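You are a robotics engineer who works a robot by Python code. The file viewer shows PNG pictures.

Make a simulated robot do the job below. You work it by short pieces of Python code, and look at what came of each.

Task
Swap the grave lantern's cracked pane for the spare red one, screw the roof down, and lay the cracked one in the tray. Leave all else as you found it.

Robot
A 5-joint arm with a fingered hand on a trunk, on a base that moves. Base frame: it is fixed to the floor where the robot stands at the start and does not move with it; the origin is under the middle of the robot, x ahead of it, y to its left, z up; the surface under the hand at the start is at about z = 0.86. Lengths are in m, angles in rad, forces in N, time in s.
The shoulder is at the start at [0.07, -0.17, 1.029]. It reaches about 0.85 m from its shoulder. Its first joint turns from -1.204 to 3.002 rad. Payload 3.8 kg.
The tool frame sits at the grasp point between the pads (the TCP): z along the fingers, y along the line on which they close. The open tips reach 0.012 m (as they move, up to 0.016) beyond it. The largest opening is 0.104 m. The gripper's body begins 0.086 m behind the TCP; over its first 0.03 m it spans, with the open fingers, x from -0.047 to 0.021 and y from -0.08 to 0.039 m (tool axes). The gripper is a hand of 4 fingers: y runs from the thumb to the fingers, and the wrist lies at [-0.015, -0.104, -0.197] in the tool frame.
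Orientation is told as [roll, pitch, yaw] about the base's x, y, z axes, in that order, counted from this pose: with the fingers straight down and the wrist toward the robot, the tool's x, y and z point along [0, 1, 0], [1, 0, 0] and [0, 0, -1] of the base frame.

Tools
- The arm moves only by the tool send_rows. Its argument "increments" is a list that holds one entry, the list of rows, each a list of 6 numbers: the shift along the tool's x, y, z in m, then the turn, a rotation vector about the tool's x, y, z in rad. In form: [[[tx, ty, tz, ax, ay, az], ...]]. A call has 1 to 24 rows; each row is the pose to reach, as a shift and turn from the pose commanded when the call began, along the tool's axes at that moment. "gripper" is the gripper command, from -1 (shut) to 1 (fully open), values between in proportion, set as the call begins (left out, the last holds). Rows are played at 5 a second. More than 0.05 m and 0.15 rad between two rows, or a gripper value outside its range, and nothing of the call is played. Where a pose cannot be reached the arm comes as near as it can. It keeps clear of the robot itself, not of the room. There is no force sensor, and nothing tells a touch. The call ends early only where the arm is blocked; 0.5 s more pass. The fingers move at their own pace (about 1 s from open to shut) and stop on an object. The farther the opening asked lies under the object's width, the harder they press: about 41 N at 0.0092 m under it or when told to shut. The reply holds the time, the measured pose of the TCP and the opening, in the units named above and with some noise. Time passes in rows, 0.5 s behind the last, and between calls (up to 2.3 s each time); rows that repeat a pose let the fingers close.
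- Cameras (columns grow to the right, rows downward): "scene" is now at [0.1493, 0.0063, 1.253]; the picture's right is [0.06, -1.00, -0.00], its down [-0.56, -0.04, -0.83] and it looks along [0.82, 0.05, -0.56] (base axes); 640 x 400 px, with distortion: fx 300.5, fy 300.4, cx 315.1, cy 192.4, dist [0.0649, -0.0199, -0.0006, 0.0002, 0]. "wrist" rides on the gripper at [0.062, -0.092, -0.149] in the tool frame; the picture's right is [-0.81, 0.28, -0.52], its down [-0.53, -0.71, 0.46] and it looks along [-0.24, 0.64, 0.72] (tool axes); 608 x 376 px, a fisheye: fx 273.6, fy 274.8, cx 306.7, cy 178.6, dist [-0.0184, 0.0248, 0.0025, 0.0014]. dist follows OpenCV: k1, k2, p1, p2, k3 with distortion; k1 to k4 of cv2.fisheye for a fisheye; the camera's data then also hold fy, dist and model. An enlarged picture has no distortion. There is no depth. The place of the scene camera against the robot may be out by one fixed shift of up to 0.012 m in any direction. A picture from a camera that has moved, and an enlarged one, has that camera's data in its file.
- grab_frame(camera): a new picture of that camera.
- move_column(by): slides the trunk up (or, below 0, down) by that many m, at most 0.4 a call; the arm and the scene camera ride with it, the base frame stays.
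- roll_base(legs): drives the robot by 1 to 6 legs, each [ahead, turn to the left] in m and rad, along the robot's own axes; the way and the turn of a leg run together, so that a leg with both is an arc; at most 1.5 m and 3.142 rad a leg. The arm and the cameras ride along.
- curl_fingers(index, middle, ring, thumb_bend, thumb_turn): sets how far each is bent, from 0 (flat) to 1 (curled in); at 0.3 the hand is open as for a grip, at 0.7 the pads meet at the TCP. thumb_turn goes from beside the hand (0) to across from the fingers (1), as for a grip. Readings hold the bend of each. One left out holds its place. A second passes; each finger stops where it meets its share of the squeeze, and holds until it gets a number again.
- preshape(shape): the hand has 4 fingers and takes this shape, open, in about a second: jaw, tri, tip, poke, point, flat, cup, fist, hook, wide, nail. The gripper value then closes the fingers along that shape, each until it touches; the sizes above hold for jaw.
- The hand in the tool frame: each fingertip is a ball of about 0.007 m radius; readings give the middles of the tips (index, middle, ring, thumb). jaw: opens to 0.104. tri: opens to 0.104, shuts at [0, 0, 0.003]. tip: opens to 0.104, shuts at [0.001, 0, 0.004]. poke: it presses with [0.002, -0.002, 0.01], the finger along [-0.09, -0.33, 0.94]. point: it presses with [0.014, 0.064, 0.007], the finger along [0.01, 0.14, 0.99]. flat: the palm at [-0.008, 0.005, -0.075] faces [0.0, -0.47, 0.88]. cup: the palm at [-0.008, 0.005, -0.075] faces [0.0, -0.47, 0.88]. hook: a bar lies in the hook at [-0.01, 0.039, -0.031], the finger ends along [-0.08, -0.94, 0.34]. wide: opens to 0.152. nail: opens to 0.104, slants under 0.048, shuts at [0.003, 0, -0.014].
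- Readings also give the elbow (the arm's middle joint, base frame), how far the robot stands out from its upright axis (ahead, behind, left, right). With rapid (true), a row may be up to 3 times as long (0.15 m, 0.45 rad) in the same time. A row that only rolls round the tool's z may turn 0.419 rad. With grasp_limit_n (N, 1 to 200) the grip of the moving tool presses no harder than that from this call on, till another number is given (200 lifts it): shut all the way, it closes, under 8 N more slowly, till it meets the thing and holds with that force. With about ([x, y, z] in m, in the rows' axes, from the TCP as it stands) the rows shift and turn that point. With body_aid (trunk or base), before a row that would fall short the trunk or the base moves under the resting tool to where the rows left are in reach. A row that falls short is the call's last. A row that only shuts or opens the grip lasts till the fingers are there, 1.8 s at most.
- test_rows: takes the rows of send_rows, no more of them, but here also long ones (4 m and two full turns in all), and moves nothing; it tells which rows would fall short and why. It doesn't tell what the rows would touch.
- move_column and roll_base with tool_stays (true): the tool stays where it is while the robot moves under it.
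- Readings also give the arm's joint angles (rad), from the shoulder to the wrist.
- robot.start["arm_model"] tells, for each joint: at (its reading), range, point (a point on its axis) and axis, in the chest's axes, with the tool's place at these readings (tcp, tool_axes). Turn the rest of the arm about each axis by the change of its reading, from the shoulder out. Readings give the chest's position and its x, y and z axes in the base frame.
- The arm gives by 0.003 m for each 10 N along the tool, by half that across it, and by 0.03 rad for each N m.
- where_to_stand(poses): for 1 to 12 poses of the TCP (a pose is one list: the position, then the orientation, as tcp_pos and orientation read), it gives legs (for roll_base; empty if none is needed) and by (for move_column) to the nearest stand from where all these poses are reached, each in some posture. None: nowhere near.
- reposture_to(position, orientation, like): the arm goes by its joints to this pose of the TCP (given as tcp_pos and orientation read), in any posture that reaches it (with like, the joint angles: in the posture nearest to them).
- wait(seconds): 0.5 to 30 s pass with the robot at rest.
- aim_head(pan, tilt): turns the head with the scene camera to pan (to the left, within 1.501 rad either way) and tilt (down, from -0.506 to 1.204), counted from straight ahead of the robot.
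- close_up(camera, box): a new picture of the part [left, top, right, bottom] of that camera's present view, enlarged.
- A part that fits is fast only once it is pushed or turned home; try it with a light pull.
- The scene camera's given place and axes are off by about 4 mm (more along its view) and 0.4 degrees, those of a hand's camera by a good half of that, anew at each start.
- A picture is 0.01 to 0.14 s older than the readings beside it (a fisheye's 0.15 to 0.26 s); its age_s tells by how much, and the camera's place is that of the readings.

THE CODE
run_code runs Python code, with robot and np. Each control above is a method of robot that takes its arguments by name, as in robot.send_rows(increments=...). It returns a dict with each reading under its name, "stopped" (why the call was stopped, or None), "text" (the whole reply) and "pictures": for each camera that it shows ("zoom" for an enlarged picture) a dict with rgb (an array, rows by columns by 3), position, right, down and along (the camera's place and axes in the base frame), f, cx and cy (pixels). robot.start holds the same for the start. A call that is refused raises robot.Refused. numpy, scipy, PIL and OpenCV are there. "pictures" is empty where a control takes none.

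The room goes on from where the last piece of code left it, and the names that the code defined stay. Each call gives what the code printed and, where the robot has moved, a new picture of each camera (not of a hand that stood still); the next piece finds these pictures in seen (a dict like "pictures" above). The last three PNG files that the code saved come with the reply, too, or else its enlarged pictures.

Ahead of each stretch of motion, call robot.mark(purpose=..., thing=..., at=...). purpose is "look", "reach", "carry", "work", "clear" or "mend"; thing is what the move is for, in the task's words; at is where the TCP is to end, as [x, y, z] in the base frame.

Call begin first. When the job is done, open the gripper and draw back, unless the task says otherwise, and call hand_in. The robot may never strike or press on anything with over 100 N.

Request:
begin()

```text
The code runs in /workdir/runs/start0.
time_s: 0.0
tcp_pos: [0.5988, 0.0029, 1.2626]
orientation: [-0.001, 0.0, -0.001]
gripper_width: 0.1038
shape: jaw
bend: [0.3, 0.3, 0.3, 0.3, 0.97]
fingertips: [[0.0067, 0.058, 0.0028], [-0.0111, 0.0585, 0.0037], [-0.0273, 0.0592, -0.0005], [-0.0002, -0.0588, 0.0018]]
joint angles: [2.217, -0.258, 0.0, 0.314, 0.0, -1.885, 0.258]
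elbow: [0.3158, -0.0821, 1.251]
trunk travel left (down, up): [-0.482, 0.458]
robot x, y, heading: [-0.0004, -0.0036, -0.004]
stands out: [0.674, 0.272, 0.309, 0.309]
chest position: [0.0012, 0.0001, 1.0292]
chest axes: [[1.0, 0.0, -0.0001], [0.0, 1.0, 0.0001], [0.0001, -0.0001, 1.0]]
head pan, tilt: [0.065, 0.599]
at 0 s; pictures: scene, wrist
```

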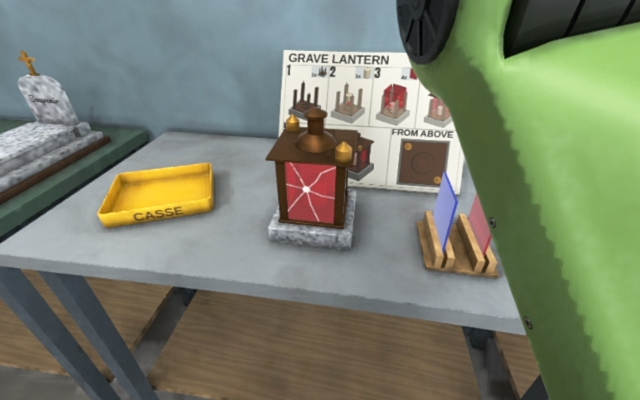

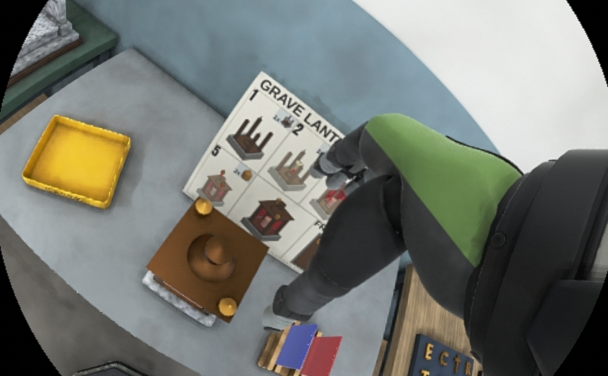

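```python
import json
print({k:(v if k not in('pictures',) else None) for k,v in robot.start.items()})
from PIL import Image
def save(img,name):
    Image.fromarray(img).save(name)
r=robot.close_up(camera='scene',box=[270,40,480,200])
print({k:v for k,v in r['pictures']['zoom'].items() if k!='rgb'}, r['pictures']['zoom']['rgb'].shape)
z_board=r['pictures']['zoom']
r=robot.close_up(camera='scene',box=[235,100,395,260])
z_lant=r['pictures']['zoom']
r=robot.close_up(camera='scene',box=[390,160,530,290])
z_rack=r['pictures']['zoom']
```

```text
{'stopped': None, 'text': 'time_s: 0.0\ntcp_pos: [0.5988, 0.0029, 1.2626]\norientation: [-0.001, 0.0, -0.001]\ngripper_width: 0.1038\nshape: jaw\nbend: [0.3, 0.3, 0.3, 0.3, 0.97]\nfingertips: [[0.0067, 0.058, 0.0028], [-0.0111, 0.0585, 0.0037], [-0.0273, 0.0592, -0.0005], [-0.0002, -0.0588, 0.0018]]\njoint angles: [2.217, -0.258, 0.0, 0.314, 0.0, -1.885, 0.258]\nelbow: [0.3158, -0.0821, 1.251]\ntrunk travel left (down, up): [-0.482, 0.458]\nrobot x, y, heading: [-0.0004, -0.0036, -0.004]\nstands out: [0.674, 0.272, 0.309, 0.309]\nchest position: [0.0012, 0.0001, 1.0292]\nchest axes: [[1.0, 0.0, -0.0001], [0.0, 1.0, 0.0001], [0.0001, -0.0001, 1.0]]\nhead pan, tilt: [0.065, 0.599]', 'time_s': 0.0, 'tcp_pos': [0.5988, 0.0029, 1.2626], 'orientation': [-0.001, 0.0, -0.001], 'gripper_width': 0.1038, 'shape': 'jaw', 'bend': [0.3, 0.3, 0.3, 0.3, 0.97], 'fingertips': [[0.0067, 0.058, 0.0028], [-0.0111, 0.0585, 0.0037], [-0.0273, 0.0592, -0.0005], [-0.0002, -0.0588, 0.0018]], 'joint angles': [2.217, -0.258, 0.0, 0.314, 0.0, -1.885, 0.258], 'elbow': [0.3158, -0.0821, 1.251], 'trunk travel left (down, up)': [-0.482, 0.458], 'robot x, y, heading': [-0.0004, -0.0036, -0.004], 'stands out': [0.674, 0.272, 0.309, 0.309], 'chest position': [0.0012, 0.0001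, 1.0292], 'chest axes': [[1.0, 0.0, -0.0001], [0.0, 1.0, 0.0001], [0.0001, -0.0001, 1.0]], 'head pan, tilt': [0.065, 0.599], 'pictures': None, 'arm_model': {'at': [2.21622, -0.25901, 0.0, 0.31486, 0.0, -1.8853, 0.25918], 'range': [[-1.15192, 2.96706], [-0.40143, 2.56563], [0.0, 0.0], [0.03491, 2.51327], [0.0, 0.0], [-2.00713, 2.00713], [-3.00197, 3.00197]], 'point': [[0.0699, -0.1004, 0.0001], [0.0699, -0.1695, 0.0001], [0.1486, -0.1434, 0.0593], [0.3143, -0.0825, 0.2212], [0.388, -0.0581, 0.2766], [0.4937, -0.0111, 0.4308], [0.5268, -0.0111, 0.3869]], 'axis': [[0.0, -1.0, 0.0001], [0.6015, -0.0001, -0.7988], [0.0, 0.0, 0.0], [0.2046, -0.9666, 0.1541], [0.0, 0.0, 0.0], [0.2046, -0.9666, 0.1541], [0.6018, 0.0, -0.7986]], 'slides': [False, False, False, False, False, False, False], 'tcp': [0.5981, 0.0039, 0.2336], 'tool_axes': [[0.0, 1.0, 0.0], [1.0, 0.0, 0.0], [0.0, 0.0, -1.0]]}}
{'position': array([0.1493, 0.0063, 1.253 ]), 'right': array([ 6.440e-02, -9.979e-01, -1.000e-04]), 'down': array([-0.5625, -0.0363, -0.826 ]), 'along': array([ 0.8243,  0.0533, -0.5636]), 'f': 757.0, 'cx': 172.5, 'cy': 377.6, 'age_s': 0.035} (397, 640, 3)
at 0 s; pictures: 002_zoom.png, 003_zoom.png, 004_zoom.png
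```

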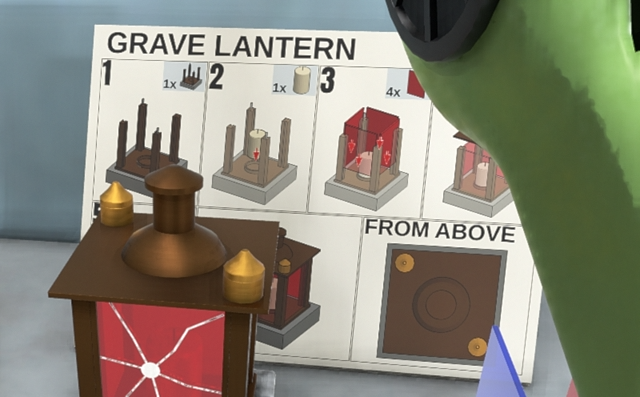

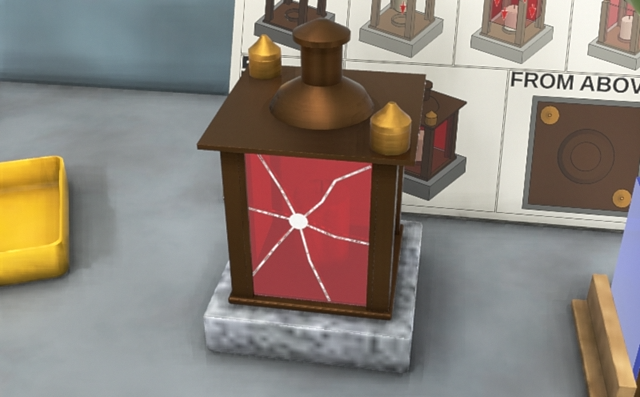

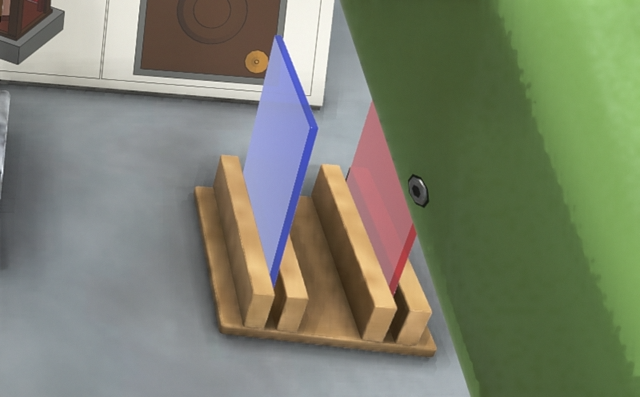

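```python
def cam(p): return {k:v for k,v in p.items() if k!='rgb'}
r=robot.close_up(camera='wrist',box=[170,60,370,280]); w_board=r['pictures']['zoom']; print(cam(w_board), w_board['rgb'].shape)
r=robot.close_up(camera='wrist',box=[130,185,290,345]); w_lant=r['pictures']['zoom']; print(cam(w_lant), w_lant['rgb'].shape)
r=robot.close_up(camera='wrist',box=[240,296,360,376]); w_rack=r['pictures']['zoom']; print(cam(w_rack), w_rack['rgb'].shape)
print(seen if 'seen' not in globals() else {k:cam(v) for k,v in seen.items()})
```

```text
{'position': array([0.5043, 0.065 , 1.4114]), 'right': array([ 0.2764, -0.8106,  0.5163]), 'down': array([-0.7129, -0.5332, -0.4554]), 'along': array([ 0.6445, -0.2423, -0.7253]), 'f': 649.2, 'cx': 413.4, 'cy': 330.6, 'age_s': 0.239} (608, 608, 3)
{'position': array([0.5043, 0.065 , 1.4114]), 'right': array([ 0.2764, -0.8106,  0.5163]), 'down': array([-0.7129, -0.5332, -0.4554]), 'along': array([ 0.6445, -0.2423, -0.7253]), 'f': 735.2, 'cx': 652.7, 'cy': -10.8, 'age_s': 0.239} (608, 608, 3)
{'position': array([0.5043, 0.065 , 1.4114]), 'right': array([ 0.2764, -0.8106,  0.5163]), 'down': array([-0.7129, -0.5332, -0.4554]), 'along': array([ 0.6445, -0.2423, -0.7253]), 'f': 1110.9, 'cx': 339.1, 'cy': -449.7, 'age_s': 0.239} (608, 608, 3)
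{'scene': {'position': array([0.1493, 0.0063, 1.253 ]), 'right': array([ 6.440e-02, -9.979e-01, -1.000e-04]), 'down': array([-0.5625, -0.0363, -0.826 ]), 'along': array([ 0.8243,  0.0533, -0.5636]), 'f': 300.5, 'cx': 315.1, 'cy': 192.4, 'fy': 300.4, 'dist': array([ 0.0649, -0.0199, -0.0006,  0.0002,  0.    ]), 'model': 'radial', 'age_s': 0.035}, 'wrist': {'position': array([0.5043, 0.065 , 1.4114]), 'right': array([ 0.2764, -0.8106,  0.5163]), 'down': array([-0.7129, -0.5332, -0.4554]), 'along': array([ 0.6445, -0.2423, -0.7253]), 'f': 273.6, 'cx': 306.7, 'cy': 178.6, 'fy': 274.8, 'dist': array([-0.0184,  0.0248,  0.0025,  0.0014]), 'model': 'fisheye', 'age_s': 0.239}}
at 0 s; pictures: 005_zoom.png, 006_zoom.png, 007_zoom.png
```

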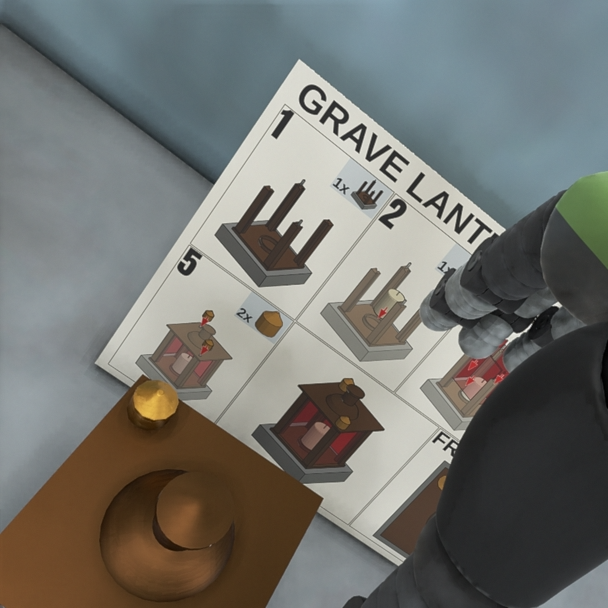

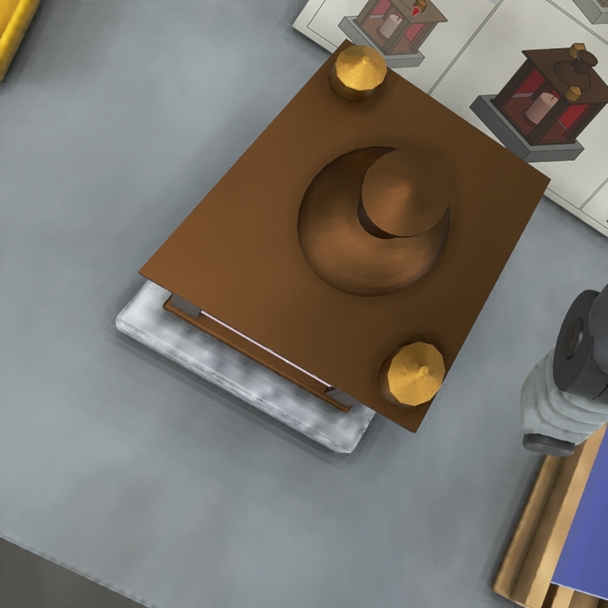

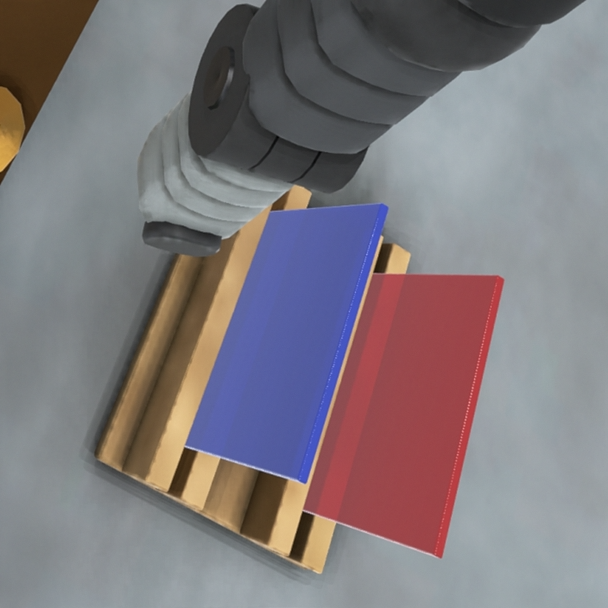

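```python
r=robot.close_up(camera='scene',box=[260,100,370,170]); z_top=r['pictures']['zoom']; print(cam(z_top), z_top['rgb'].shape)
r=robot.close_up(camera='scene',box=[255,185,365,255]); z_bot=r['pictures']['zoom']; print(cam(z_bot), z_bot['rgb'].shape)
r=robot.close_up(camera='scene',box=[85,145,230,240]); z_tray=r['pictures']['zoom']; print(cam(z_tray), z_tray['rgb'].shape)
print(cam(z_lant)); print(cam(z_rack))
```

```text
{'position': array([0.1493, 0.0063, 1.253 ]), 'right': array([ 6.440e-02, -9.979e-01, -1.000e-04]), 'down': array([-0.5625, -0.0363, -0.826 ]), 'along': array([ 0.8243,  0.0533, -0.5636]), 'f': 1717.4, 'cx': 320.6, 'cy': 524.5, 'age_s': 0.035} (397, 640, 3)
{'position': array([0.1493, 0.0063, 1.253 ]), 'right': array([ 6.440e-02, -9.979e-01, -1.000e-04]), 'down': array([-0.5625, -0.0363, -0.826 ]), 'along': array([ 0.8243,  0.0533, -0.5636]), 'f': 1705.3, 'cx': 348.7, 'cy': 42.1, 'age_s': 0.035} (397, 640, 3)
{'position': array([0.1493, 0.0063, 1.253 ]), 'right': array([ 6.440e-02, -9.979e-01, -1.000e-04]), 'down': array([-0.5625, -0.0363, -0.826 ]), 'along': array([ 0.8243,  0.0533, -0.5636]), 'f': 1263.7, 'cx': 967.7, 'cy': 197.7, 'age_s': 0.035} (397, 640, 3)
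{'position': array([0.1493, 0.0063, 1.253 ]), 'right': array([ 6.440e-02, -9.979e-01, -1.000e-04]), 'down': array([-0.5625, -0.0363, -0.826 ]), 'along': array([ 0.8243,  0.0533, -0.5636]), 'f': 748.8, 'cx': 320.2, 'cy': 228.6, 'age_s': 0.035}
{'position': array([0.1493, 0.0063, 1.253 ]), 'right': array([ 6.440e-02, -9.979e-01, -1.000e-04]), 'down': array([-0.5625, -0.0363, -0.826 ]), 'along': array([ 0.8243,  0.0533, -0.5636]), 'f': 924.7, 'cx': -115.9, 'cy': 99.3, 'age_s': 0.035}
at 0 s; pictures: 008_zoom.png, 009_zoom.png, 010_zoom.png
```

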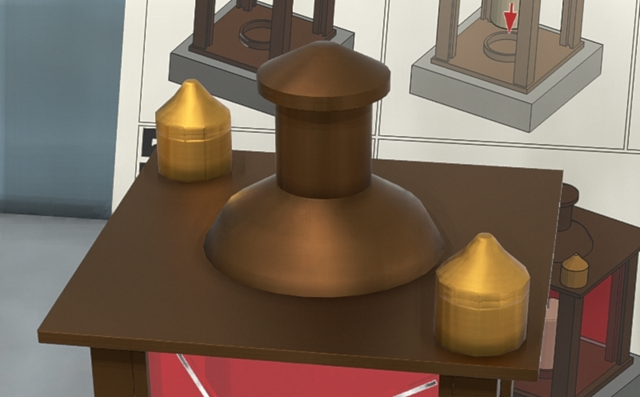

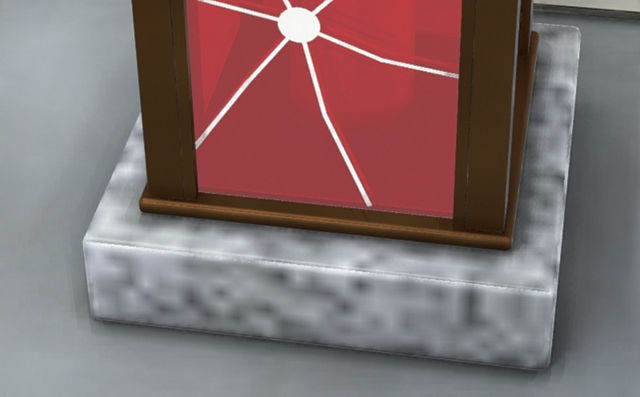

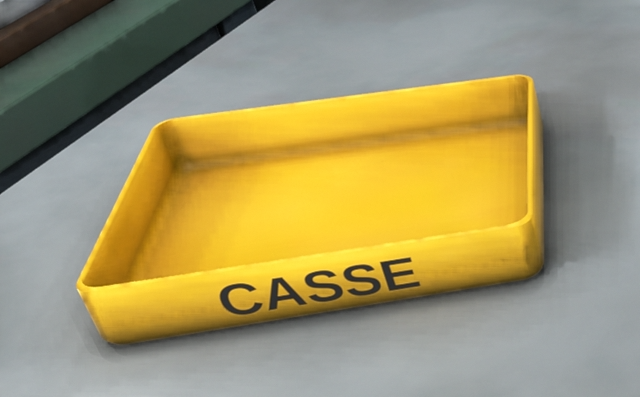

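```python
r=robot.close_up(camera='scene',box=[280,60,380,125]); 
r=robot.close_up(camera='scene',box=[365,60,465,125]); 
r=robot.close_up(camera='wrist',box=[185,140,305,250]); 
```

```text
at 0 s; pictures: 011_zoom.png, 012_zoom.png, 013_zoom.png
```

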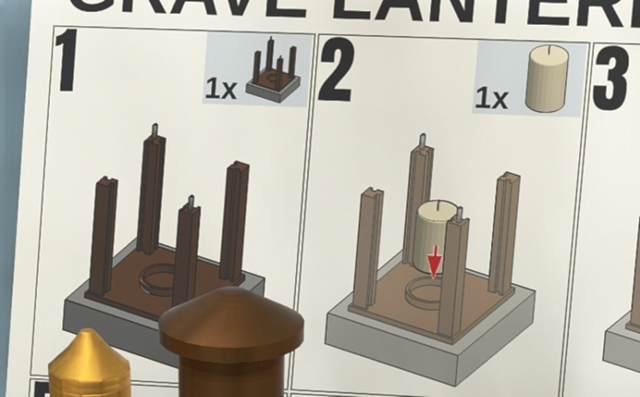

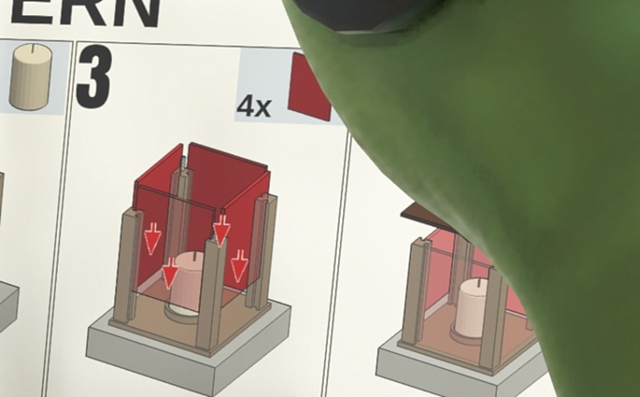

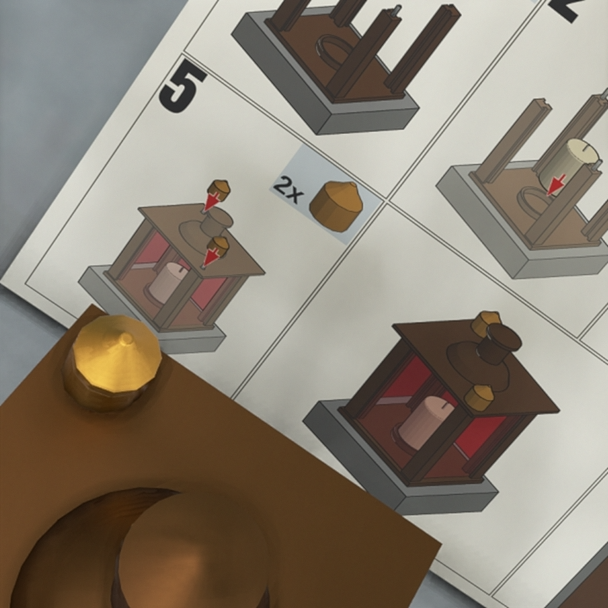

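```python
import cv2
from scipy.spatial.transform import Rotation as Rot
from scipy.optimize import least_squares
np.set_printoptions(precision=4,suppress=True,linewidth=160)
def ray(p,uv):
    u,v=uv
    if 'dist' in p and p.get('model') in('radial','fisheye'):
        K=np.array([[p['f'],0,p['cx']],[0,p['fy'],p['cy']],[0,0,1.]])
        pt=np.array([[[u,v]]],float)
        if p['model']=='fisheye': x,y=cv2.fisheye.undistortPoints(pt,K,np.array(p['dist'],float))[0,0]
        else: x,y=cv2.undistortPoints(pt,K,np.array(p['dist'],float))[0,0]
    else:
        x,y=(u-p['cx'])/p['f'],(v-p['cy'])/p['f']
    d=x*np.array(p['right'])+y*np.array(p['down'])+np.array(p['along'])
    return np.array(p['position'],float),d/np.linalg.norm(d)
def proj(p,X):
    X=np.atleast_2d(np.array(X,float))-p['position']
    c=np.stack([X@p['right'],X@p['down'],X@p['along']],1)
    if 'dist' in p and p.get('model') in('radial','fisheye'):
        K=np.array([[p['f'],0,p['cx']],[0,p['fy'],p['cy']],[0,0,1.]])
        if p['model']=='fisheye': o=cv2.fisheye.projectPoints(c[None],np.zeros(3),np.zeros(3),K,np.array(p['dist'],float))[0][0]
        else: o=cv2.projectPoints(c,np.zeros(3),np.zeros(3),K,np.array(p['dist'],float))[0][:,0]
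        return o
    return np.stack([p['cx']+p['f']*c[:,0]/c[:,2],p['cy']+p['f']*c[:,1]/c[:,2]],1)
def tri(*obs):
    A=np.zeros((3,3));b=np.zeros(3);rs=[]
    for p,uv in obs:
        o,d=ray(p,uv);M=np.eye(3)-np.outer(d,d);A+=M;b+=M@o;rs.append((o,M))
    X=np.linalg.solve(A,b)
    return X,[round(float(np.linalg.norm(M@(X-o))),4) for o,M in rs]
def onz(p,uv,z):
    o,d=ray(p,uv);return o+d*(z-o[2])/d[2]
pts={'finFL':((191,80),(365,66)),'finNR':((484,233),(421,372)),'chim':((325,42),(408,190)),'NL':((38,332),(139,272)),'NR':((539,370),(416,432)),'FR':((563,171),(550,180)),'FL':((153,147),(346,40))}
P={}
for k,(a,b) in pts.items():
    P[k],e=tri((z_top,a),(w_lant,b));print(k,P[k],e)
for a,b in[('NL','NR'),('NR','FR'),('FR','FL'),('FL','NL'),('finFL','finNR')]:
    d=P[b]-P[a];print(a,b,np.linalg.norm(d),np.degrees(np.arctan2(d[1],d[0])))
print('stone NL top',tri((z_bot,(84,240)),(w_lant,(116,322))))
print('stone NR top',tri((z_bot,(556,292)),(w_lant,(349,452))))
print('plate NL',tri((z_bot,(140,200)),(w_lant,(164,304))))
print('plate NR',tri((z_bot,(511,240)),(w_lant,(347,411))))
for uv in[(92,320),(550,369)]: print(onz(z_bot,uv,0.86))
print('blue near top',tri((z_rack,(314,127)),(w_rack,(303,481))))
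print('blue far top',tri((z_rack,(278,36)),(w_rack,(385,206))))
print('rack NL',tri((z_rack,(222,328)),(w_rack,(97,457))))
print('rack NR',tri((z_rack,(436,348)),(w_rack,(322,573))))
```

```text
finFL [0.6672 0.076  1.0658] [0.0043, 0.0043]
finNR [ 0.5611 -0.0128  1.0656] [0.0034, 0.0034]
chim [0.6139 0.0319 1.0968] [0.0033, 0.0033]
NL [0.5564 0.1048 1.0346] [0.0043, 0.0043]
NR [ 0.5447 -0.0288  1.035 ] [0.0037, 0.0037]
FR [ 0.6765 -0.0413  1.0354] [0.0033, 0.0033]
FL [0.6896 0.0925 1.0343] [0.0047, 0.0047]
NL NR 0.13405385516630897 -94.99954660892139
NR FR 0.13244323176279474 -5.442872843169222
FR FL 0.1345247446735556 84.42978542326641
FL NL 0.13377992357864438 174.75864122821918
finFL finNR 0.13836493047487267 -140.06612050851558
stone NL top (array([0.5503, 0.1113, 0.9005]), [0.0041, 0.0041])
stone NR top (array([ 0.5382, -0.0342,  0.8986]), [0.0025, 0.0025])
plate NL (array([0.5659, 0.0961, 0.9046]), [0.0039, 0.0039])
plate NR (array([ 0.5548, -0.021 ,  0.9043]), [0.0031, 0.0031])
[0.5562 0.1175 0.86  ]
[ 0.5435 -0.0326  0.86  ]
blue near top (array([ 0.5186, -0.1777,  0.9947]), [0.0027, 0.0027])
blue far top (array([ 0.6049, -0.185 ,  0.9947]), [0.0026, 0.0026])
rack NL (array([ 0.5054, -0.1571,  0.8682]), [0.0026, 0.0026])
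rack NR (array([ 0.4971, -0.2677,  0.8709]), [0.0045, 0.0045])
at 0 s; pictures: none, as the robot has not moved
```

```python
AM=robot.start['arm_model']
q_at=np.array(AM['at']);rng=np.array(AM['range']);pnt=np.array(AM['point']);axs=np.array(AM['axis'])
act=[0,1,3,5,6]
tcp0=np.array(AM['tcp']);R0=np.array(AM['tool_axes']).T
def rodr(a,t):
    a=a/np.linalg.norm(a);K=np.array([[0,-a[2],a[1]],[a[2],0,-a[0]],[-a[1],a[0],0]])
    return np.eye(3)+np.sin(t)*K+(1-np.cos(t))*K@K
def fk(q5,full=False):
    R=np.eye(3);t=np.zeros(3);js=[]
    for i,j in enumerate(act):
        js.append((R@pnt[j]+t,R@axs[j]))
        Rj=rodr(axs[j],q5[i]-q_at[j]);tj=pnt[j]-Rj@pnt[j]
        t=R@tj+t;R=R@Rj
    if full: return R@tcp0+t,R@R0,js
    return R@tcp0+t,R@R0
RD=np.array([[0,1,0],[1,0,0],[0,0,-1.]]).T
def ori2R(o): return Rot.from_euler('xyz',o).as_matrix()@RD
def R2ori(R): return Rot.from_matrix(R@RD.T).as_euler('xyz')
print(R0.T@axs[6], R0.T@(pnt[6]-tcp0), R0.T@(pnt[5]-tcp0))
lo=rng[act,0];hi=rng[act,1]
def ik(p,R,base=(0,0,0),q0=None,h0=1.029,freeh=True,wr=0.2):
    Rb=rodr(np.array([0,0,1.]),base[2])
    def f(x):
        pp,RR=fk(x[:5])
        pw=Rb@pp+np.array([base[0],base[1],x[5] if freeh else h0])
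        return np.r_[pw-p,wr*Rot.from_matrix(Rb@RR@R.T).as_rotvec(),1e-5*(x[5]-h0)]
    x0=np.r_[q_at[act] if q0 is None else q0[:5],h0 if q0 is None else q0[5]]
    L=np.r_[lo,0.547];H=np.r_[hi,1.487]
    s=least_squares(f,np.clip(x0,L+1e-4,H-1e-4),bounds=(L,H),xtol=1e-8,ftol=1e-8)
    return s.x,np.linalg.norm(s.fun[:3]),np.linalg.norm(s.fun[3:6])/wr
def ikm(p,R,base=(0,0,0),n=8):
    rs=np.random.RandomState(0);sol=[]
    for i in range(n):
        q0=np.r_[rs.uniform(lo,hi),rs.uniform(0.9,1.45)]
        x,ep,er=ik(p,R,base,q0)
        if ep<0.001 and er<0.01 and not any(np.abs(x-s).max()<0.03 for s in sol): sol.append(x)
    return sol
for name,p in[('NR',[0.561,-0.013,1.05]),('FL',[0.667,0.076,1.05])]:
    print(name)
    for yaw in np.arange(-90,181,15):
        s=ikm(np.array(p),ori2R([0,0,np.radians(yaw)]))
        print(yaw,s)
```

```text
[0.     0.6018 0.7986] [-0.015  -0.0713 -0.1533] [-0.015  -0.1044 -0.1972]
NR
-90 []
-75 []
-60 []
-45 []
-30 []
-15 []
0 []
15 []
30 []
45 []
60 []
75 []
90 []
105 []
120 []
135 []
150 []
165 []
180 []
FL
-90 []
-75 []
-60 []
-45 []
-30 []
-15 []
0 []
15 [array([ 1.7647, -0.3581,  0.6587, -1.7686,  0.1128,  0.9659])]
30 [array([ 1.2429, -0.3814,  1.1423, -1.7711, -0.2002,  1.1315])]
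45 []
60 []
75 []
90 []
105 []
120 []
135 []
150 []
165 []
180 []
at 0 s; pictures: none, as the robot has not moved
```

```python
import time
for rows in ([[0,0,0,0,0,0.1]],[[0,0,0,0,0,0.3]],[[0,0,0,0,0,-0.3]],[[0.05,0,0,0,0,0]],[[-0.1,0,0,0,0,0]],[[0,0,0.1,0,0,0]],[[0,-0.04,0.2,0,0,0]]):
    r=robot.test_rows(increments=[rows]);print(rows,r['text'])
r=robot.where_to_stand(poses=[[0.561,-0.013,1.05,0,0,0]]);print(r['text'])
r=robot.where_to_stand(poses=[[0.561,-0.23,0.98,0,0,-1.65]]);print(r['text'])
S0=seen['scene'];W0=seen['wrist']
print('table front edge',[onz(S0,uv,0.86) for uv in[(2,255),(250,281),(515,318)]])
print('table back left',onz(S0,(165,131),0.86), 'left',onz(S0,(2,238),0.86))
print('tray bottom',[onz(z_tray,uv,0.86) for uv in[(108,343),(541,275)]])
print('board bottom',onz(z_rack,(324,108),0.86),onz(w_board,(96,365),0.86))
print('board top left',tri((z_board,(94,25)),(w_board,(300,60))))
for a,b in[((80,285),(22,178)),((531,220),(106,202)),((528,76),(131,136)),((160,122),(55,114))]:
    print('tray',tri((z_tray,a),(W0,b)))
print('red top',onz(w_rack,(441,556),0.9947),onz(w_rack,(501,278),0.9947))
print('blue top',onz(w_rack,(303,481),0.9947),onz(w_rack,(385,206),0.9947))
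```

```text
[[0, 0, 0, 0, 0, 0.1]] every row is in reach
fingertips at the last pose, as now bent (base frame): [[0.657, 0.004, 1.26], [0.656, -0.013, 1.259], [0.654, -0.03, 1.263], [0.539, 0.01, 1.261]]
[[0, 0, 0, 0, 0, 0.3]] would fall short: row 1 (row 1: joint 3 at its end (1 is at the shoulder); short by 0.002 m and 0.227 rad; no clear posture reaches the last pose from here; with body_aid the robot looks for a place from which the rows are in reach)
fingertips at the last pose, as now bent (base frame): [[0.655, -0.008, 1.26], [0.651, -0.024, 1.259], [0.646, -0.04, 1.263], [0.542, 0.021, 1.261]]
[[0, 0, 0, 0, 0, -0.3]] would fall short: row 1 (row 1: the arm is stretched; short by 0.001 m and 0.279 rad; no clear posture reaches the last pose from here; with body_aid the robot looks for a place from which the rows are in reach)
fingertips at the last pose, as now bent (base frame): [[0.652, 0.027, 1.26], [0.658, 0.011, 1.259], [0.663, -0.006, 1.263], [0.542, -0.014, 1.261]]
[[0.05, 0, 0, 0, 0, 0]] would fall short: row 1 (row 1: the arm is stretched; short by 0.041 m and 0.0 rad; no clear posture reaches the last pose from here; with body_aid the robot looks for a place from which the rows are in reach)
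fingertips at the last pose, as now bent (base frame): [[0.656, 0.06, 1.26], [0.657, 0.043, 1.259], [0.657, 0.026, 1.263], [0.539, 0.054, 1.261]]
[[-0.1, 0, 0, 0, 0, 0]] would fall short: row 1 (row 1: the arm is stretched; short by 0.081 m and 0.0 rad; no clear posture reaches the last pose from here; with body_aid the robot looks for a place from which the rows are in reach)
fingertips at the last pose, as now bent (base frame): [[0.656, -0.09, 1.26], [0.657, -0.107, 1.259], [0.657, -0.124, 1.263], [0.539, -0.096, 1.261]]
[[0, 0, 0.1, 0, 0, 0]] would fall short: row 1 (row 1: the arm is stretched; short by 0.098 m and 0.0 rad; the last pose is in reach with the trunk moved by -0.1 m; with body_aid the robot looks for a place from which the rows are in reach)
fingertips at the last pose, as now bent (base frame): [[0.656, 0.01, 1.16], [0.657, -0.007, 1.159], [0.657, -0.024, 1.163], [0.539, 0.004, 1.161]]
[[0, -0.04, 0.2, 0, 0, 0]] would fall short: row 1 (row 1: the arm is stretched; short by 0.202 m and 0.0 rad; no clear posture reaches the last pose from here; with body_aid the robot looks for a place from which the rows are in reach)
fingertips at the last pose, as now bent (base frame): [[0.616, 0.01, 1.06], [0.617, -0.007, 1.059], [0.617, -0.024, 1.063], [0.499, 0.004, 1.061]]
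legs: [[0.0, -1.571], [-0.075, 0.0], [0.0, 1.833]]
by: 0.4
legs: None
by: None
table front edge [array([0.4986, 0.5678, 0.86  ]), array([0.4644, 0.1318, 0.86  ]), array([ 0.428 , -0.2583,  0.86  ])]
table back left [1.0444 0.5508 0.86  ] left [0.5389 0.6058 0.86  ]
tray bottom [array([0.5765, 0.4408, 0.86  ]), array([0.6409, 0.2546, 0.86  ])]
board bottom [ 0.7337 -0.2838  0.86  ] [0.7639 0.1342 0.86  ]
board top left (array([0.9087, 0.1242, 1.1275]), [0.0042, 0.0042])
tray (array([0.5639, 0.4229, 0.9047]), [0.0039, 0.0039])
tray (array([0.6356, 0.2479, 0.8979]), [0.0023, 0.0023])
tray (array([0.7883, 0.3047, 0.8914]), [0.003, 0.003])
tray (array([0.7162, 0.4858, 0.8959]), [0.0015, 0.0015])
red top [ 0.5137 -0.2405  0.9947] [ 0.6    -0.2468  0.9947]
blue top [ 0.5185 -0.1808  0.9947] [ 0.605  -0.188   0.9947]
at 0 s; pictures: scene, wrist
```

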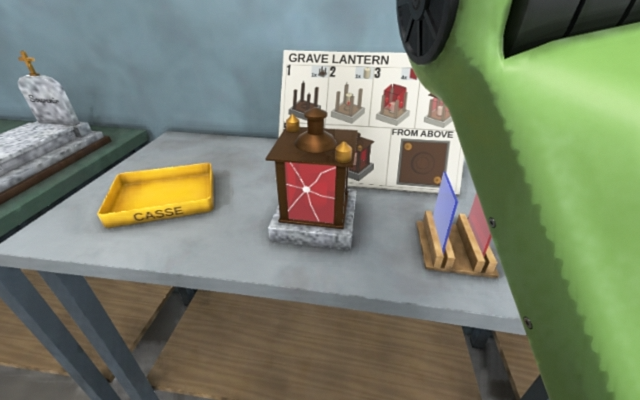

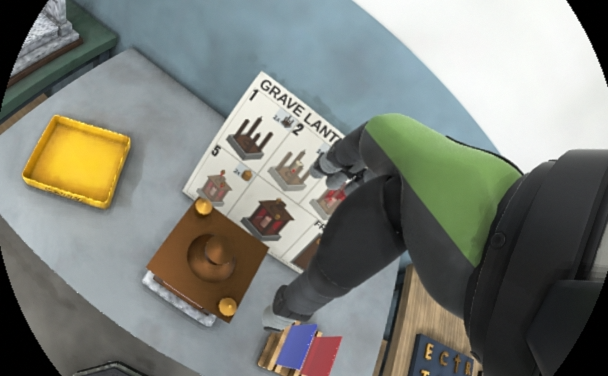

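```python
axn=np.array([axs[j]/np.linalg.norm(axs[j]) for j in act]);pn=pnt[act];qa=q_at[act]
def skew(a): return np.array([[0,-a[2],a[1]],[a[2],0,-a[0]],[-a[1],a[0],0]])
KS=[skew(a) for a in axn]
def fkb(Q):
    n=len(Q);R=np.tile(np.eye(3),(n,1,1));t=np.zeros((n,3));JP=[];JA=[]
    for i in range(5):
        JP.append(R@pn[i]+t);JA.append(R@axn[i])
        d=(Q[:,i]-qa[i])[:,None,None]
        Rj=np.eye(3)+np.sin(d)*KS[i]+(1-np.cos(d))*(KS[i]@KS[i]);tj=pn[i]-Rj@pn[i]
        t=np.einsum('nij,nj->ni',R,tj)+t;R=R@Rj
    return R@tcp0+t,R@R0,np.stack(JP,1),np.stack(JA,1)
def ikb(Pt,Rt,Q,W,iters=25,mar=0.04):
    # W: weights on rotation error in target tool axes
    Q=Q.copy()
    for it in range(iters):
        p,R,JP,JA=fkb(Q)
        er=Rot.from_matrix(np.einsum('nji,njk->nik',Rt,R)).as_rotvec()
        e=np.concatenate([p-Pt,er*W],1)
        Jv=np.cross(JA,p[:,None]-JP);Jw=np.einsum('nji,nkj->nki',Rt,JA)*W
        J=np.concatenate([Jv,Jw],2)
        g=np.einsum('nkj,nj->nk',J,e)
        blk=((Q<=lo+mar+1e-9)&(g>0))|((Q>=hi-mar-1e-9)&(g<0))
        J=J*(~blk)[:,:,None];g=g*(~blk)
        H=J@J.transpose(0,2,1)+1e-6*np.eye(5)
        dq=-np.linalg.solve(H,g[...,None])[...,0]
        dq*=np.minimum(1,0.3/np.maximum(np.abs(dq).max(1),1e-9))[:,None]
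        Q=np.clip(Q+dq,lo+mar,hi-mar)
    p,R,JP,JA=fkb(Q)
    er=Rot.from_matrix(np.einsum('nji,njk->nik',Rt,R)).as_rotvec()
    return Q,np.linalg.norm(p-Pt,axis=1),er
def Rz(a): return rodr(np.array([0,0,1.]),a)
def Rx(a): return rodr(np.array([1.,0,0]),a)
def Ry(a): return rodr(np.array([0,1.,0]),a)
def handR(yaw,gam=0,rho=0):
    # gam>0: finger side low ; rho: roll about closing line
    return Rz(yaw)@Ry(gam)@RD@Ry(rho)
print(handR(0,0.2))
t0=time.time()
G=np.array([[x,y,z] for x in np.arange(0.1,0.72,0.04) for y in np.arange(-0.85,0.0,0.04) for z in np.arange(-0.43,-0.02,0.05) if 0.45<np.hypot(x,y)<0.92])
print(len(G))
yaws=np.radians(np.arange(30,-200,-7.5))
res={}
for gam in[0,10]:
    Q=np.tile([0.8,0.5,0.9,-1.4,0.],(len(G),1));E=[];EP=[]
    for i,y in enumerate(yaws):
        Rt=np.tile(handR(y,np.radians(gam)),(len(G),1,1))
        Q,ep,er=ikb(G,Rt,Q,np.array([0.02,0.02,0.06]),iters=20 if i==0 else 8)
        E.append(er);EP.append(ep)
    res[gam]=(np.array(E),np.array(EP))
    print(time.time()-t0)
def longest(ok):
    run=np.zeros(ok.shape[1]);best=np.zeros(ok.shape[1]);end=np.zeros(ok.shape[1],int)
    for i in range(len(ok)):
        run=(run+1)*ok[i];u=run>best;best[u]=run[u];end[u]=i
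    return best.astype(int),end
for gam in res:
    E,EP=res[gam]
    for tol in[3,5,8]:
        ok=(EP<0.002)&(np.degrees(np.hypot(E[...,0],E[...,1]))<tol)
        b,e=longest(ok)
        for k in np.argsort(-b)[:5]: print(gam,tol,G[k],(b[k]-1)*7.5,np.degrees(yaws[[e[k]-b[k]+1,e[k]]]))
```

```text
[[ 0.      0.9801 -0.1987]
 [ 1.      0.      0.    ]
 [ 0.     -0.1987 -0.9801]]
2178
3.4636850357055664
6.710797309875488
0 3 [ 0.42 -0.57 -0.43] 60.0 [-112.5 -172.5]
0 3 [ 0.3  -0.37 -0.43] 60.0 [-22.5 -82.5]
0 3 [ 0.26 -0.37 -0.43] 52.5 [-37.5 -90. ]
0 3 [ 0.3  -0.85 -0.13] 45.0 [-52.5 -97.5]
0 3 [ 0.42 -0.37 -0.38] 45.0 [ 30. -15.]
0 5 [ 0.42 -0.57 -0.43] 82.5 [ -97.5 -180. ]
0 5 [ 0.3  -0.37 -0.43] 75.0 [-15. -90.]
0 5 [ 0.38 -0.77 -0.03] 67.5 [-22.5 -90. ]
0 5 [ 0.34 -0.81 -0.08] 67.5 [-30.  -97.5]
0 5 [ 0.3  -0.81 -0.03] 67.5 [-30.  -97.5]
0 8 [ 0.46 -0.53 -0.43] 120.0 [ -67.5 -187.5]
0 8 [ 0.22 -0.81 -0.03] 112.5 [ -15.  -127.5]
0 8 [ 0.34 -0.37 -0.43] 105.0 [ 15. -90.]
0 8 [ 0.26 -0.81 -0.03] 97.5 [ -22.5 -120. ]
0 8 [ 0.42 -0.57 -0.43] 97.5 [ -90.  -187.5]
10 3 [ 0.5  -0.49 -0.43] 82.5 [ -97.5 -180. ]
10 3 [ 0.5  -0.53 -0.38] 75.0 [-112.5 -187.5]
10 3 [ 0.38 -0.73 -0.03] 67.5 [-15.  -82.5]
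10 3 [ 0.3  -0.81 -0.13] 67.5 [ -45.  -112.5]
10 3 [ 0.14 -0.85 -0.13] 67.5 [ -60.  -127.5]
10 5 [ 0.26 -0.77 -0.03] 97.5 [ -15.  -112.5]
10 5 [ 0.22 -0.81 -0.08] 97.5 [ -30.  -127.5]
10 5 [ 0.5  -0.49 -0.43] 97.5 [ -90.  -187.5]
10 5 [ 0.54 -0.49 -0.38] 97.5 [ -82.5 -180. ]
10 5 [ 0.14 -0.81 -0.03] 90.0 [ -45. -135.]
10 8 [ 0.14 -0.81 -0.08] 142.5 [ -22.5 -165. ]
10 8 [ 0.54 -0.41 -0.43] 142.5 [ -52.5 -195. ]
10 8 [ 0.22 -0.81 -0.13] 142.5 [ -15.  -157.5]
10 8 [ 0.18 -0.81 -0.08] 135.0 [ -15. -150.]
10 8 [ 0.54 -0.45 -0.43] 135.0 [ -60. -195.]
at 0 s; pictures: none, as the robot has not moved
```

```python
robot.mark(purpose='look',thing='free floor beside the table',at=[0.599,0.003,1.263])
r=robot.aim_head(pan=1.2,tilt=0.65);print(r['text']);SL=r['pictures'].get('scene') or robot.grab_frame(camera='scene')['pictures']['scene'];save(SL['rgb'],'left.png')
r=robot.aim_head(pan=0.0,tilt=0.1);SH=r['pictures'].get('scene') or robot.grab_frame(camera='scene')['pictures']['scene'];save(SH['rgb'],'hand.png')
z_hand=robot.close_up(camera='scene',box=[215,60,435,200])['pictures']['zoom'];save(z_hand['rgb'],'handz.png')
r=robot.aim_head(pan=-1.2,tilt=0.8);SR=r['pictures'].get('scene') or robot.grab_frame(camera='scene')['pictures']['scene']
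```

```text
time_s: 1.8
tcp_pos: [0.5988, 0.0029, 1.2625]
orientation: [-0.001, 0.0, -0.001]
gripper_width: 0.1038
shape: jaw
bend: [0.3, 0.3, 0.3, 0.3, 0.97]
fingertips: [[0.0067, 0.058, 0.0028], [-0.0111, 0.0585, 0.0037], [-0.0273, 0.0592, -0.0005], [-0.0002, -0.0588, 0.0018]]
joint angles: [2.217, -0.258, 0.0, 0.314, 0.0, -1.885, 0.258]
elbow: [0.3158, -0.0821, 1.251]
trunk travel left (down, up): [-0.482, 0.458]
robot x, y, heading: [-0.0004, -0.0036, -0.004]
stands out: [0.674, 0.272, 0.309, 0.309]
chest position: [0.0012, 0.0001, 1.0292]
chest axes: [[1.0, 0.0, 0.0], [0.0, 1.0, 0.0001], [0.0, -0.0001, 1.0]]
head pan, tilt: [1.203, 0.651]
at 5 s; pictures: scene, wrist, left.png, hand.png, handz.png
```

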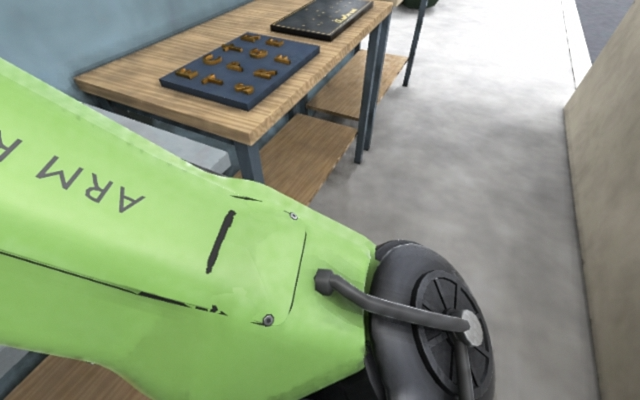

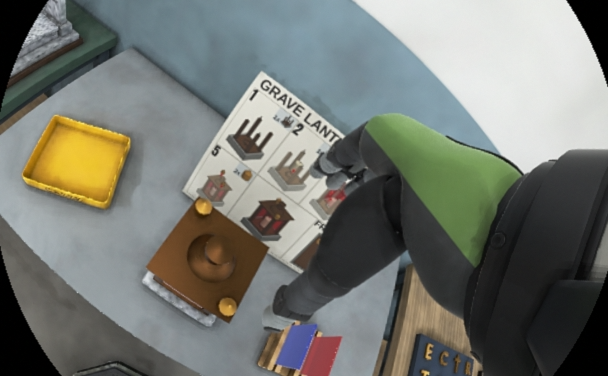

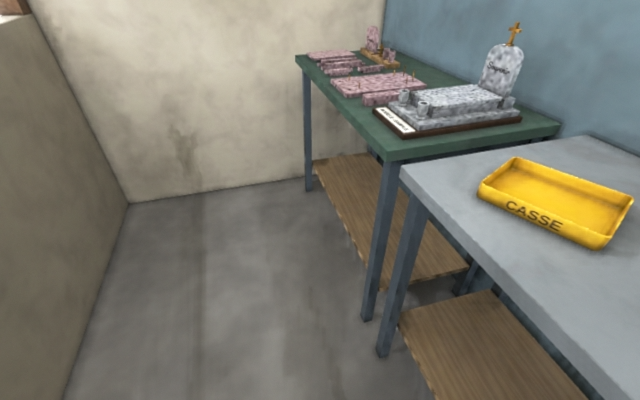

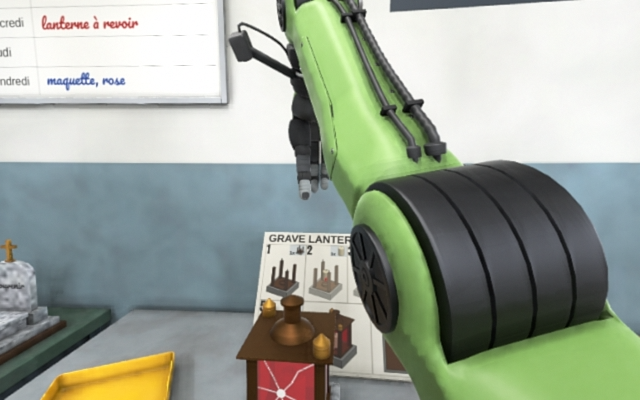

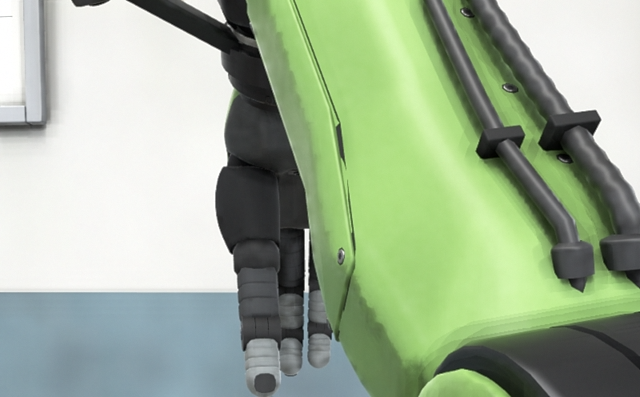

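```python
print(cam(SL));print(cam(SR));print(cam(SH))
print('wall L',onz(SL,(128,203),0),onz(SL,(63,398),0),onz(SL,(305,177),0))
print('wall R',onz(SR,(565,110),0),onz(SR,(600,398),0))
print('table leg',onz(SL,(382,357),0),'green leg',onz(SL,(366,320),0),'table corner',onz(SL,(400,166),0.86),onz(SL,(632,392),0.86))
print('right bench leg',onz(SR,(358,163),0),onz(SR,(366,150),0))
o,d=ray(SL,(32,14));c=onz(SL,(128,203),0);t=np.linalg.norm(c[:2]-o[:2])/np.linalg.norm(d[:2]);print('wall top',o+t*d)
print('right bench corner', [onz(SR,(250,132),z) for z in (0.86,0.9,0.95)], 'table right',onz(SR,(230,153),0.86))
print('thumb tip', proj(z_hand,np.array([0.5988,0.0029,1.2625])+RD@np.array([-0.0002,-0.0588,0.0018])))
for tp in [[0.0067, 0.058, 0.0028], [-0.0111, 0.0585, 0.0037], [-0.0273, 0.0592, -0.0005]]: print(proj(z_hand,np.array([0.5988,0.0029,1.2625])+RD@np.array(tp)))
print(cam(z_hand))
w_hand=robot.close_up(camera='wrist',box=[250,100,520,345])['pictures']['zoom']
w_fing=robot.close_up(camera='wrist',box=[295,105,415,205])['pictures']['zoom']
```

```text
{'position': array([0.0852, 0.0906, 1.2479]), 'right': array([ 0.9328, -0.3605, -0.0001]), 'down': array([-0.2183, -0.5648, -0.7959]), 'along': array([ 0.2869,  0.7424, -0.6055]), 'f': 300.5, 'cx': 315.1, 'cy': 192.4, 'fy': 300.4, 'dist': array([ 0.0649, -0.0199, -0.0006,  0.0002,  0.    ]), 'model': 'radial', 'age_s': 0.027}
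{'position': array([ 0.0825, -0.0839,  1.2338]), 'right': array([-0.9326, -0.361 ,  0.    ]), 'down': array([-0.2591,  0.6693, -0.6964]), 'along': array([ 0.2514, -0.6494, -0.7177]), 'f': 300.5, 'cx': 315.1, 'cy': 192.4, 'fy': 300.4, 'dist': array([ 0.0649, -0.0199, -0.0006,  0.0002,  0.    ]), 'model': 'radial', 'age_s': 0.024}
{'position': array([ 0.1553, -0.0001,  1.305 ]), 'right': array([ 0.0002, -1.    , -0.0001]), 'down': array([-0.1002,  0.0001, -0.995 ]), 'along': array([ 0.995 ,  0.0002, -0.1002]), 'f': 300.5, 'cx': 315.1, 'cy': 192.4, 'fy': 300.4, 'dist': array([ 0.0649, -0.0199, -0.0006,  0.0002,  0.    ]), 'model': 'radial', 'age_s': 0.026}
wall L [-0.4854  1.9485  0.    ] [-0.5845  0.8233  0.    ] [0.6747 1.8219 0.    ]
wall R [-0.907 -2.663  0.   ] [-0.7174 -0.6506  0.    ]
table leg [0.5358 0.5251 0.    ] green leg [0.5518 0.6815 0.    ] table corner [0.4962 0.5903 0.86  ] [0.4643 0.0989 0.86  ]
right bench leg [ 0.3557 -1.5389  0.    ] [ 0.3421 -1.6855  0.    ]
wall top [-0.4884  1.9476  1.0402]
right bench corner [array([ 0.4082, -0.5397,  0.86  ]), array([ 0.3734, -0.4909,  0.9   ]), array([ 0.3298, -0.43  ,  0.95  ])] table right [ 0.409  -0.4625  0.86  ]
thumb tip [[286.1528 387.2047]]
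[[275.7873 366.0467]]
[[306.2185 367.4983]]
[[333.8737 360.2437]]
{'position': array([ 0.1553, -0.0001,  1.305 ]), 'right': array([ 0.0002, -1.    , -0.0001]), 'down': array([-0.1002,  0.0001, -0.995 ]), 'along': array([ 0.995 ,  0.0002, -0.1002]), 'f': 861.3, 'cx': 292.2, 'cy': 374.9, 'age_s': 0.026}
at 5 s; pictures: 032_zoom.png, 033_zoom.png
```

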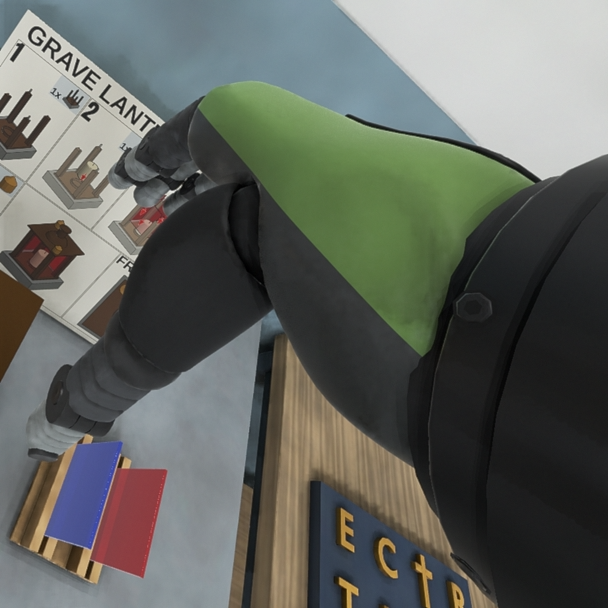

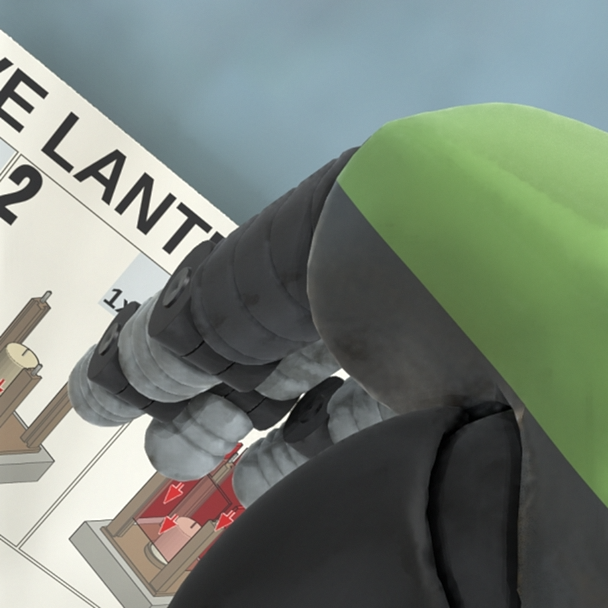

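```python
import matplotlib
matplotlib.use('Agg')
import matplotlib.pyplot as plt
rs=np.random.RandomState(1)
# sample the tool-down manifold
N=60000
Q=rs.uniform(lo+0.05,hi-0.05,(N,5))
for it in range(25):
    p,R,JP,JA=fkb(Q);z=R[:,:,2]
    e=z-np.array([0,0,-1.]);J=np.cross(JA,z[:,None])
    g=np.einsum('nkj,nj->nk',J,e);H=J@J.transpose(0,2,1)+1e-3*np.eye(5)
    dq=-np.linalg.solve(H,g[...,None])[...,0];dq*=np.minimum(1,0.4/np.maximum(np.abs(dq).max(1),1e-9))[:,None]
    Q=np.clip(Q+dq,lo+0.05,hi-0.05)
p,R,JP,JA=fkb(Q)
ok=(R[:,2,2]<-0.9999)&(p[:,2]>-0.44)&(p[:,2]<0.15)
Qm,pm,Rm=Q[ok],p[ok],R[ok];print(ok.sum())
yawm=np.arctan2(Rm[:,1,1],Rm[:,0,1]);az=np.arctan2(pm[:,1],pm[:,0]);rr=np.hypot(pm[:,0],pm[:,1])
rel=(yawm-az+np.pi)%(2*np.pi)-np.pi
fig,ax=plt.subplots(1,2,figsize=(15,7))
k=az>-np.radians(100)
s=ax[0].scatter(np.degrees(rel[k]),rr[k],c=pm[k,2],s=4,cmap='jet');plt.colorbar(s);ax[0].grid()
s=ax[1].scatter(np.degrees(rel[k]),rr[k],c=np.degrees(az[k]),s=4,cmap='jet');plt.colorbar(s);ax[1].grid()
plt.tight_layout();plt.savefig('m.png',dpi=80)
```

```text
Traceback (most recent call last):
  File "code11", line 2, in <module>
    import matplotlib
ModuleNotFoundError: No module named 'matplotlib'
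at 5 s; pictures: none, as the robot has not moved
```

```python
rs=np.random.RandomState(1)
N=80000
Q=rs.uniform(lo+0.05,hi-0.05,(N,5))
for it in range(25):
    p,R,JP,JA=fkb(Q);z=R[:,:,2]
    e=z-np.array([0,0,-1.]);J=np.cross(JA,z[:,None])
    g=np.einsum('nkj,nj->nk',J,e);H=J@J.transpose(0,2,1)+1e-3*np.eye(5)
    dq=-np.linalg.solve(H,g[...,None])[...,0];dq*=np.minimum(1,0.4/np.maximum(np.abs(dq).max(1),1e-9))[:,None]
    Q=np.clip(Q+dq,lo+0.05,hi-0.05)
p,R,JP,JA=fkb(Q)
ok=(R[:,2,2]<-0.9999)&(p[:,2]>-0.44)&(p[:,2]<0.15)
Qm,pm,Rm=Q[ok],p[ok],R[ok];print(ok.sum())
yawm=np.arctan2(Rm[:,1,1],Rm[:,0,1]);az=np.arctan2(pm[:,1],pm[:,0]);rr=np.hypot(pm[:,0],pm[:,1])
rel=(yawm-az+np.pi)%(2*np.pi)-np.pi
def scat(x,y,c,xr,yr,cr,xs,ys,W=720,H=520,title=''):
    im=np.full((H,W,3),255,np.uint8)
    X=lambda v:((v-xr[0])/(xr[1]-xr[0])*(W-1)).astype(int);Y=lambda v:((yr[1]-v)/(yr[1]-yr[0])*(H-1)).astype(int)
    cm=cv2.applyColorMap(np.arange(256,dtype=np.uint8)[None],cv2.COLORMAP_JET)[0][:,::-1]
    for a,b,cc in zip(X(x),Y(y),np.clip((c-cr[0])/(cr[1]-cr[0])*255,0,255).astype(int)): cv2.circle(im,(int(a),int(b)),2,tuple(int(v) for v in cm[cc]),-1)
    for v in xs: a=int(X(np.array(v)));cv2.line(im,(a,0),(a,H),(120,120,120),1);cv2.putText(im,'%g'%round(v,2),(a+2,H-4),0,0.4,(0,0,0))
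    for v in ys: b=int(Y(np.array(v)));cv2.line(im,(0,b),(W,b),(120,120,120),1);cv2.putText(im,'%g'%round(v,2),(2,b-2),0,0.4,(0,0,0))
    cv2.putText(im,title+' blue %g red %g'%cr,(200,14),0,0.5,(0,0,0))
    return im
k=az>-np.radians(100)
a=scat(np.degrees(rel[k]),rr[k],pm[k,2],(-180,180),(0.2,1.0),(-0.44,0.15),range(-180,180,30),np.arange(0.2,1,0.1),title='dz')
b=scat(np.degrees(rel[k]),rr[k],np.degrees(az[k]),(-180,180),(0.2,1.0),(-100,20),range(-180,180,30),np.arange(0.2,1,0.1),title='az')
save(np.hstack([a,b]),'m.png')
```

```text
40985
at 5 s; pictures: m.png
```

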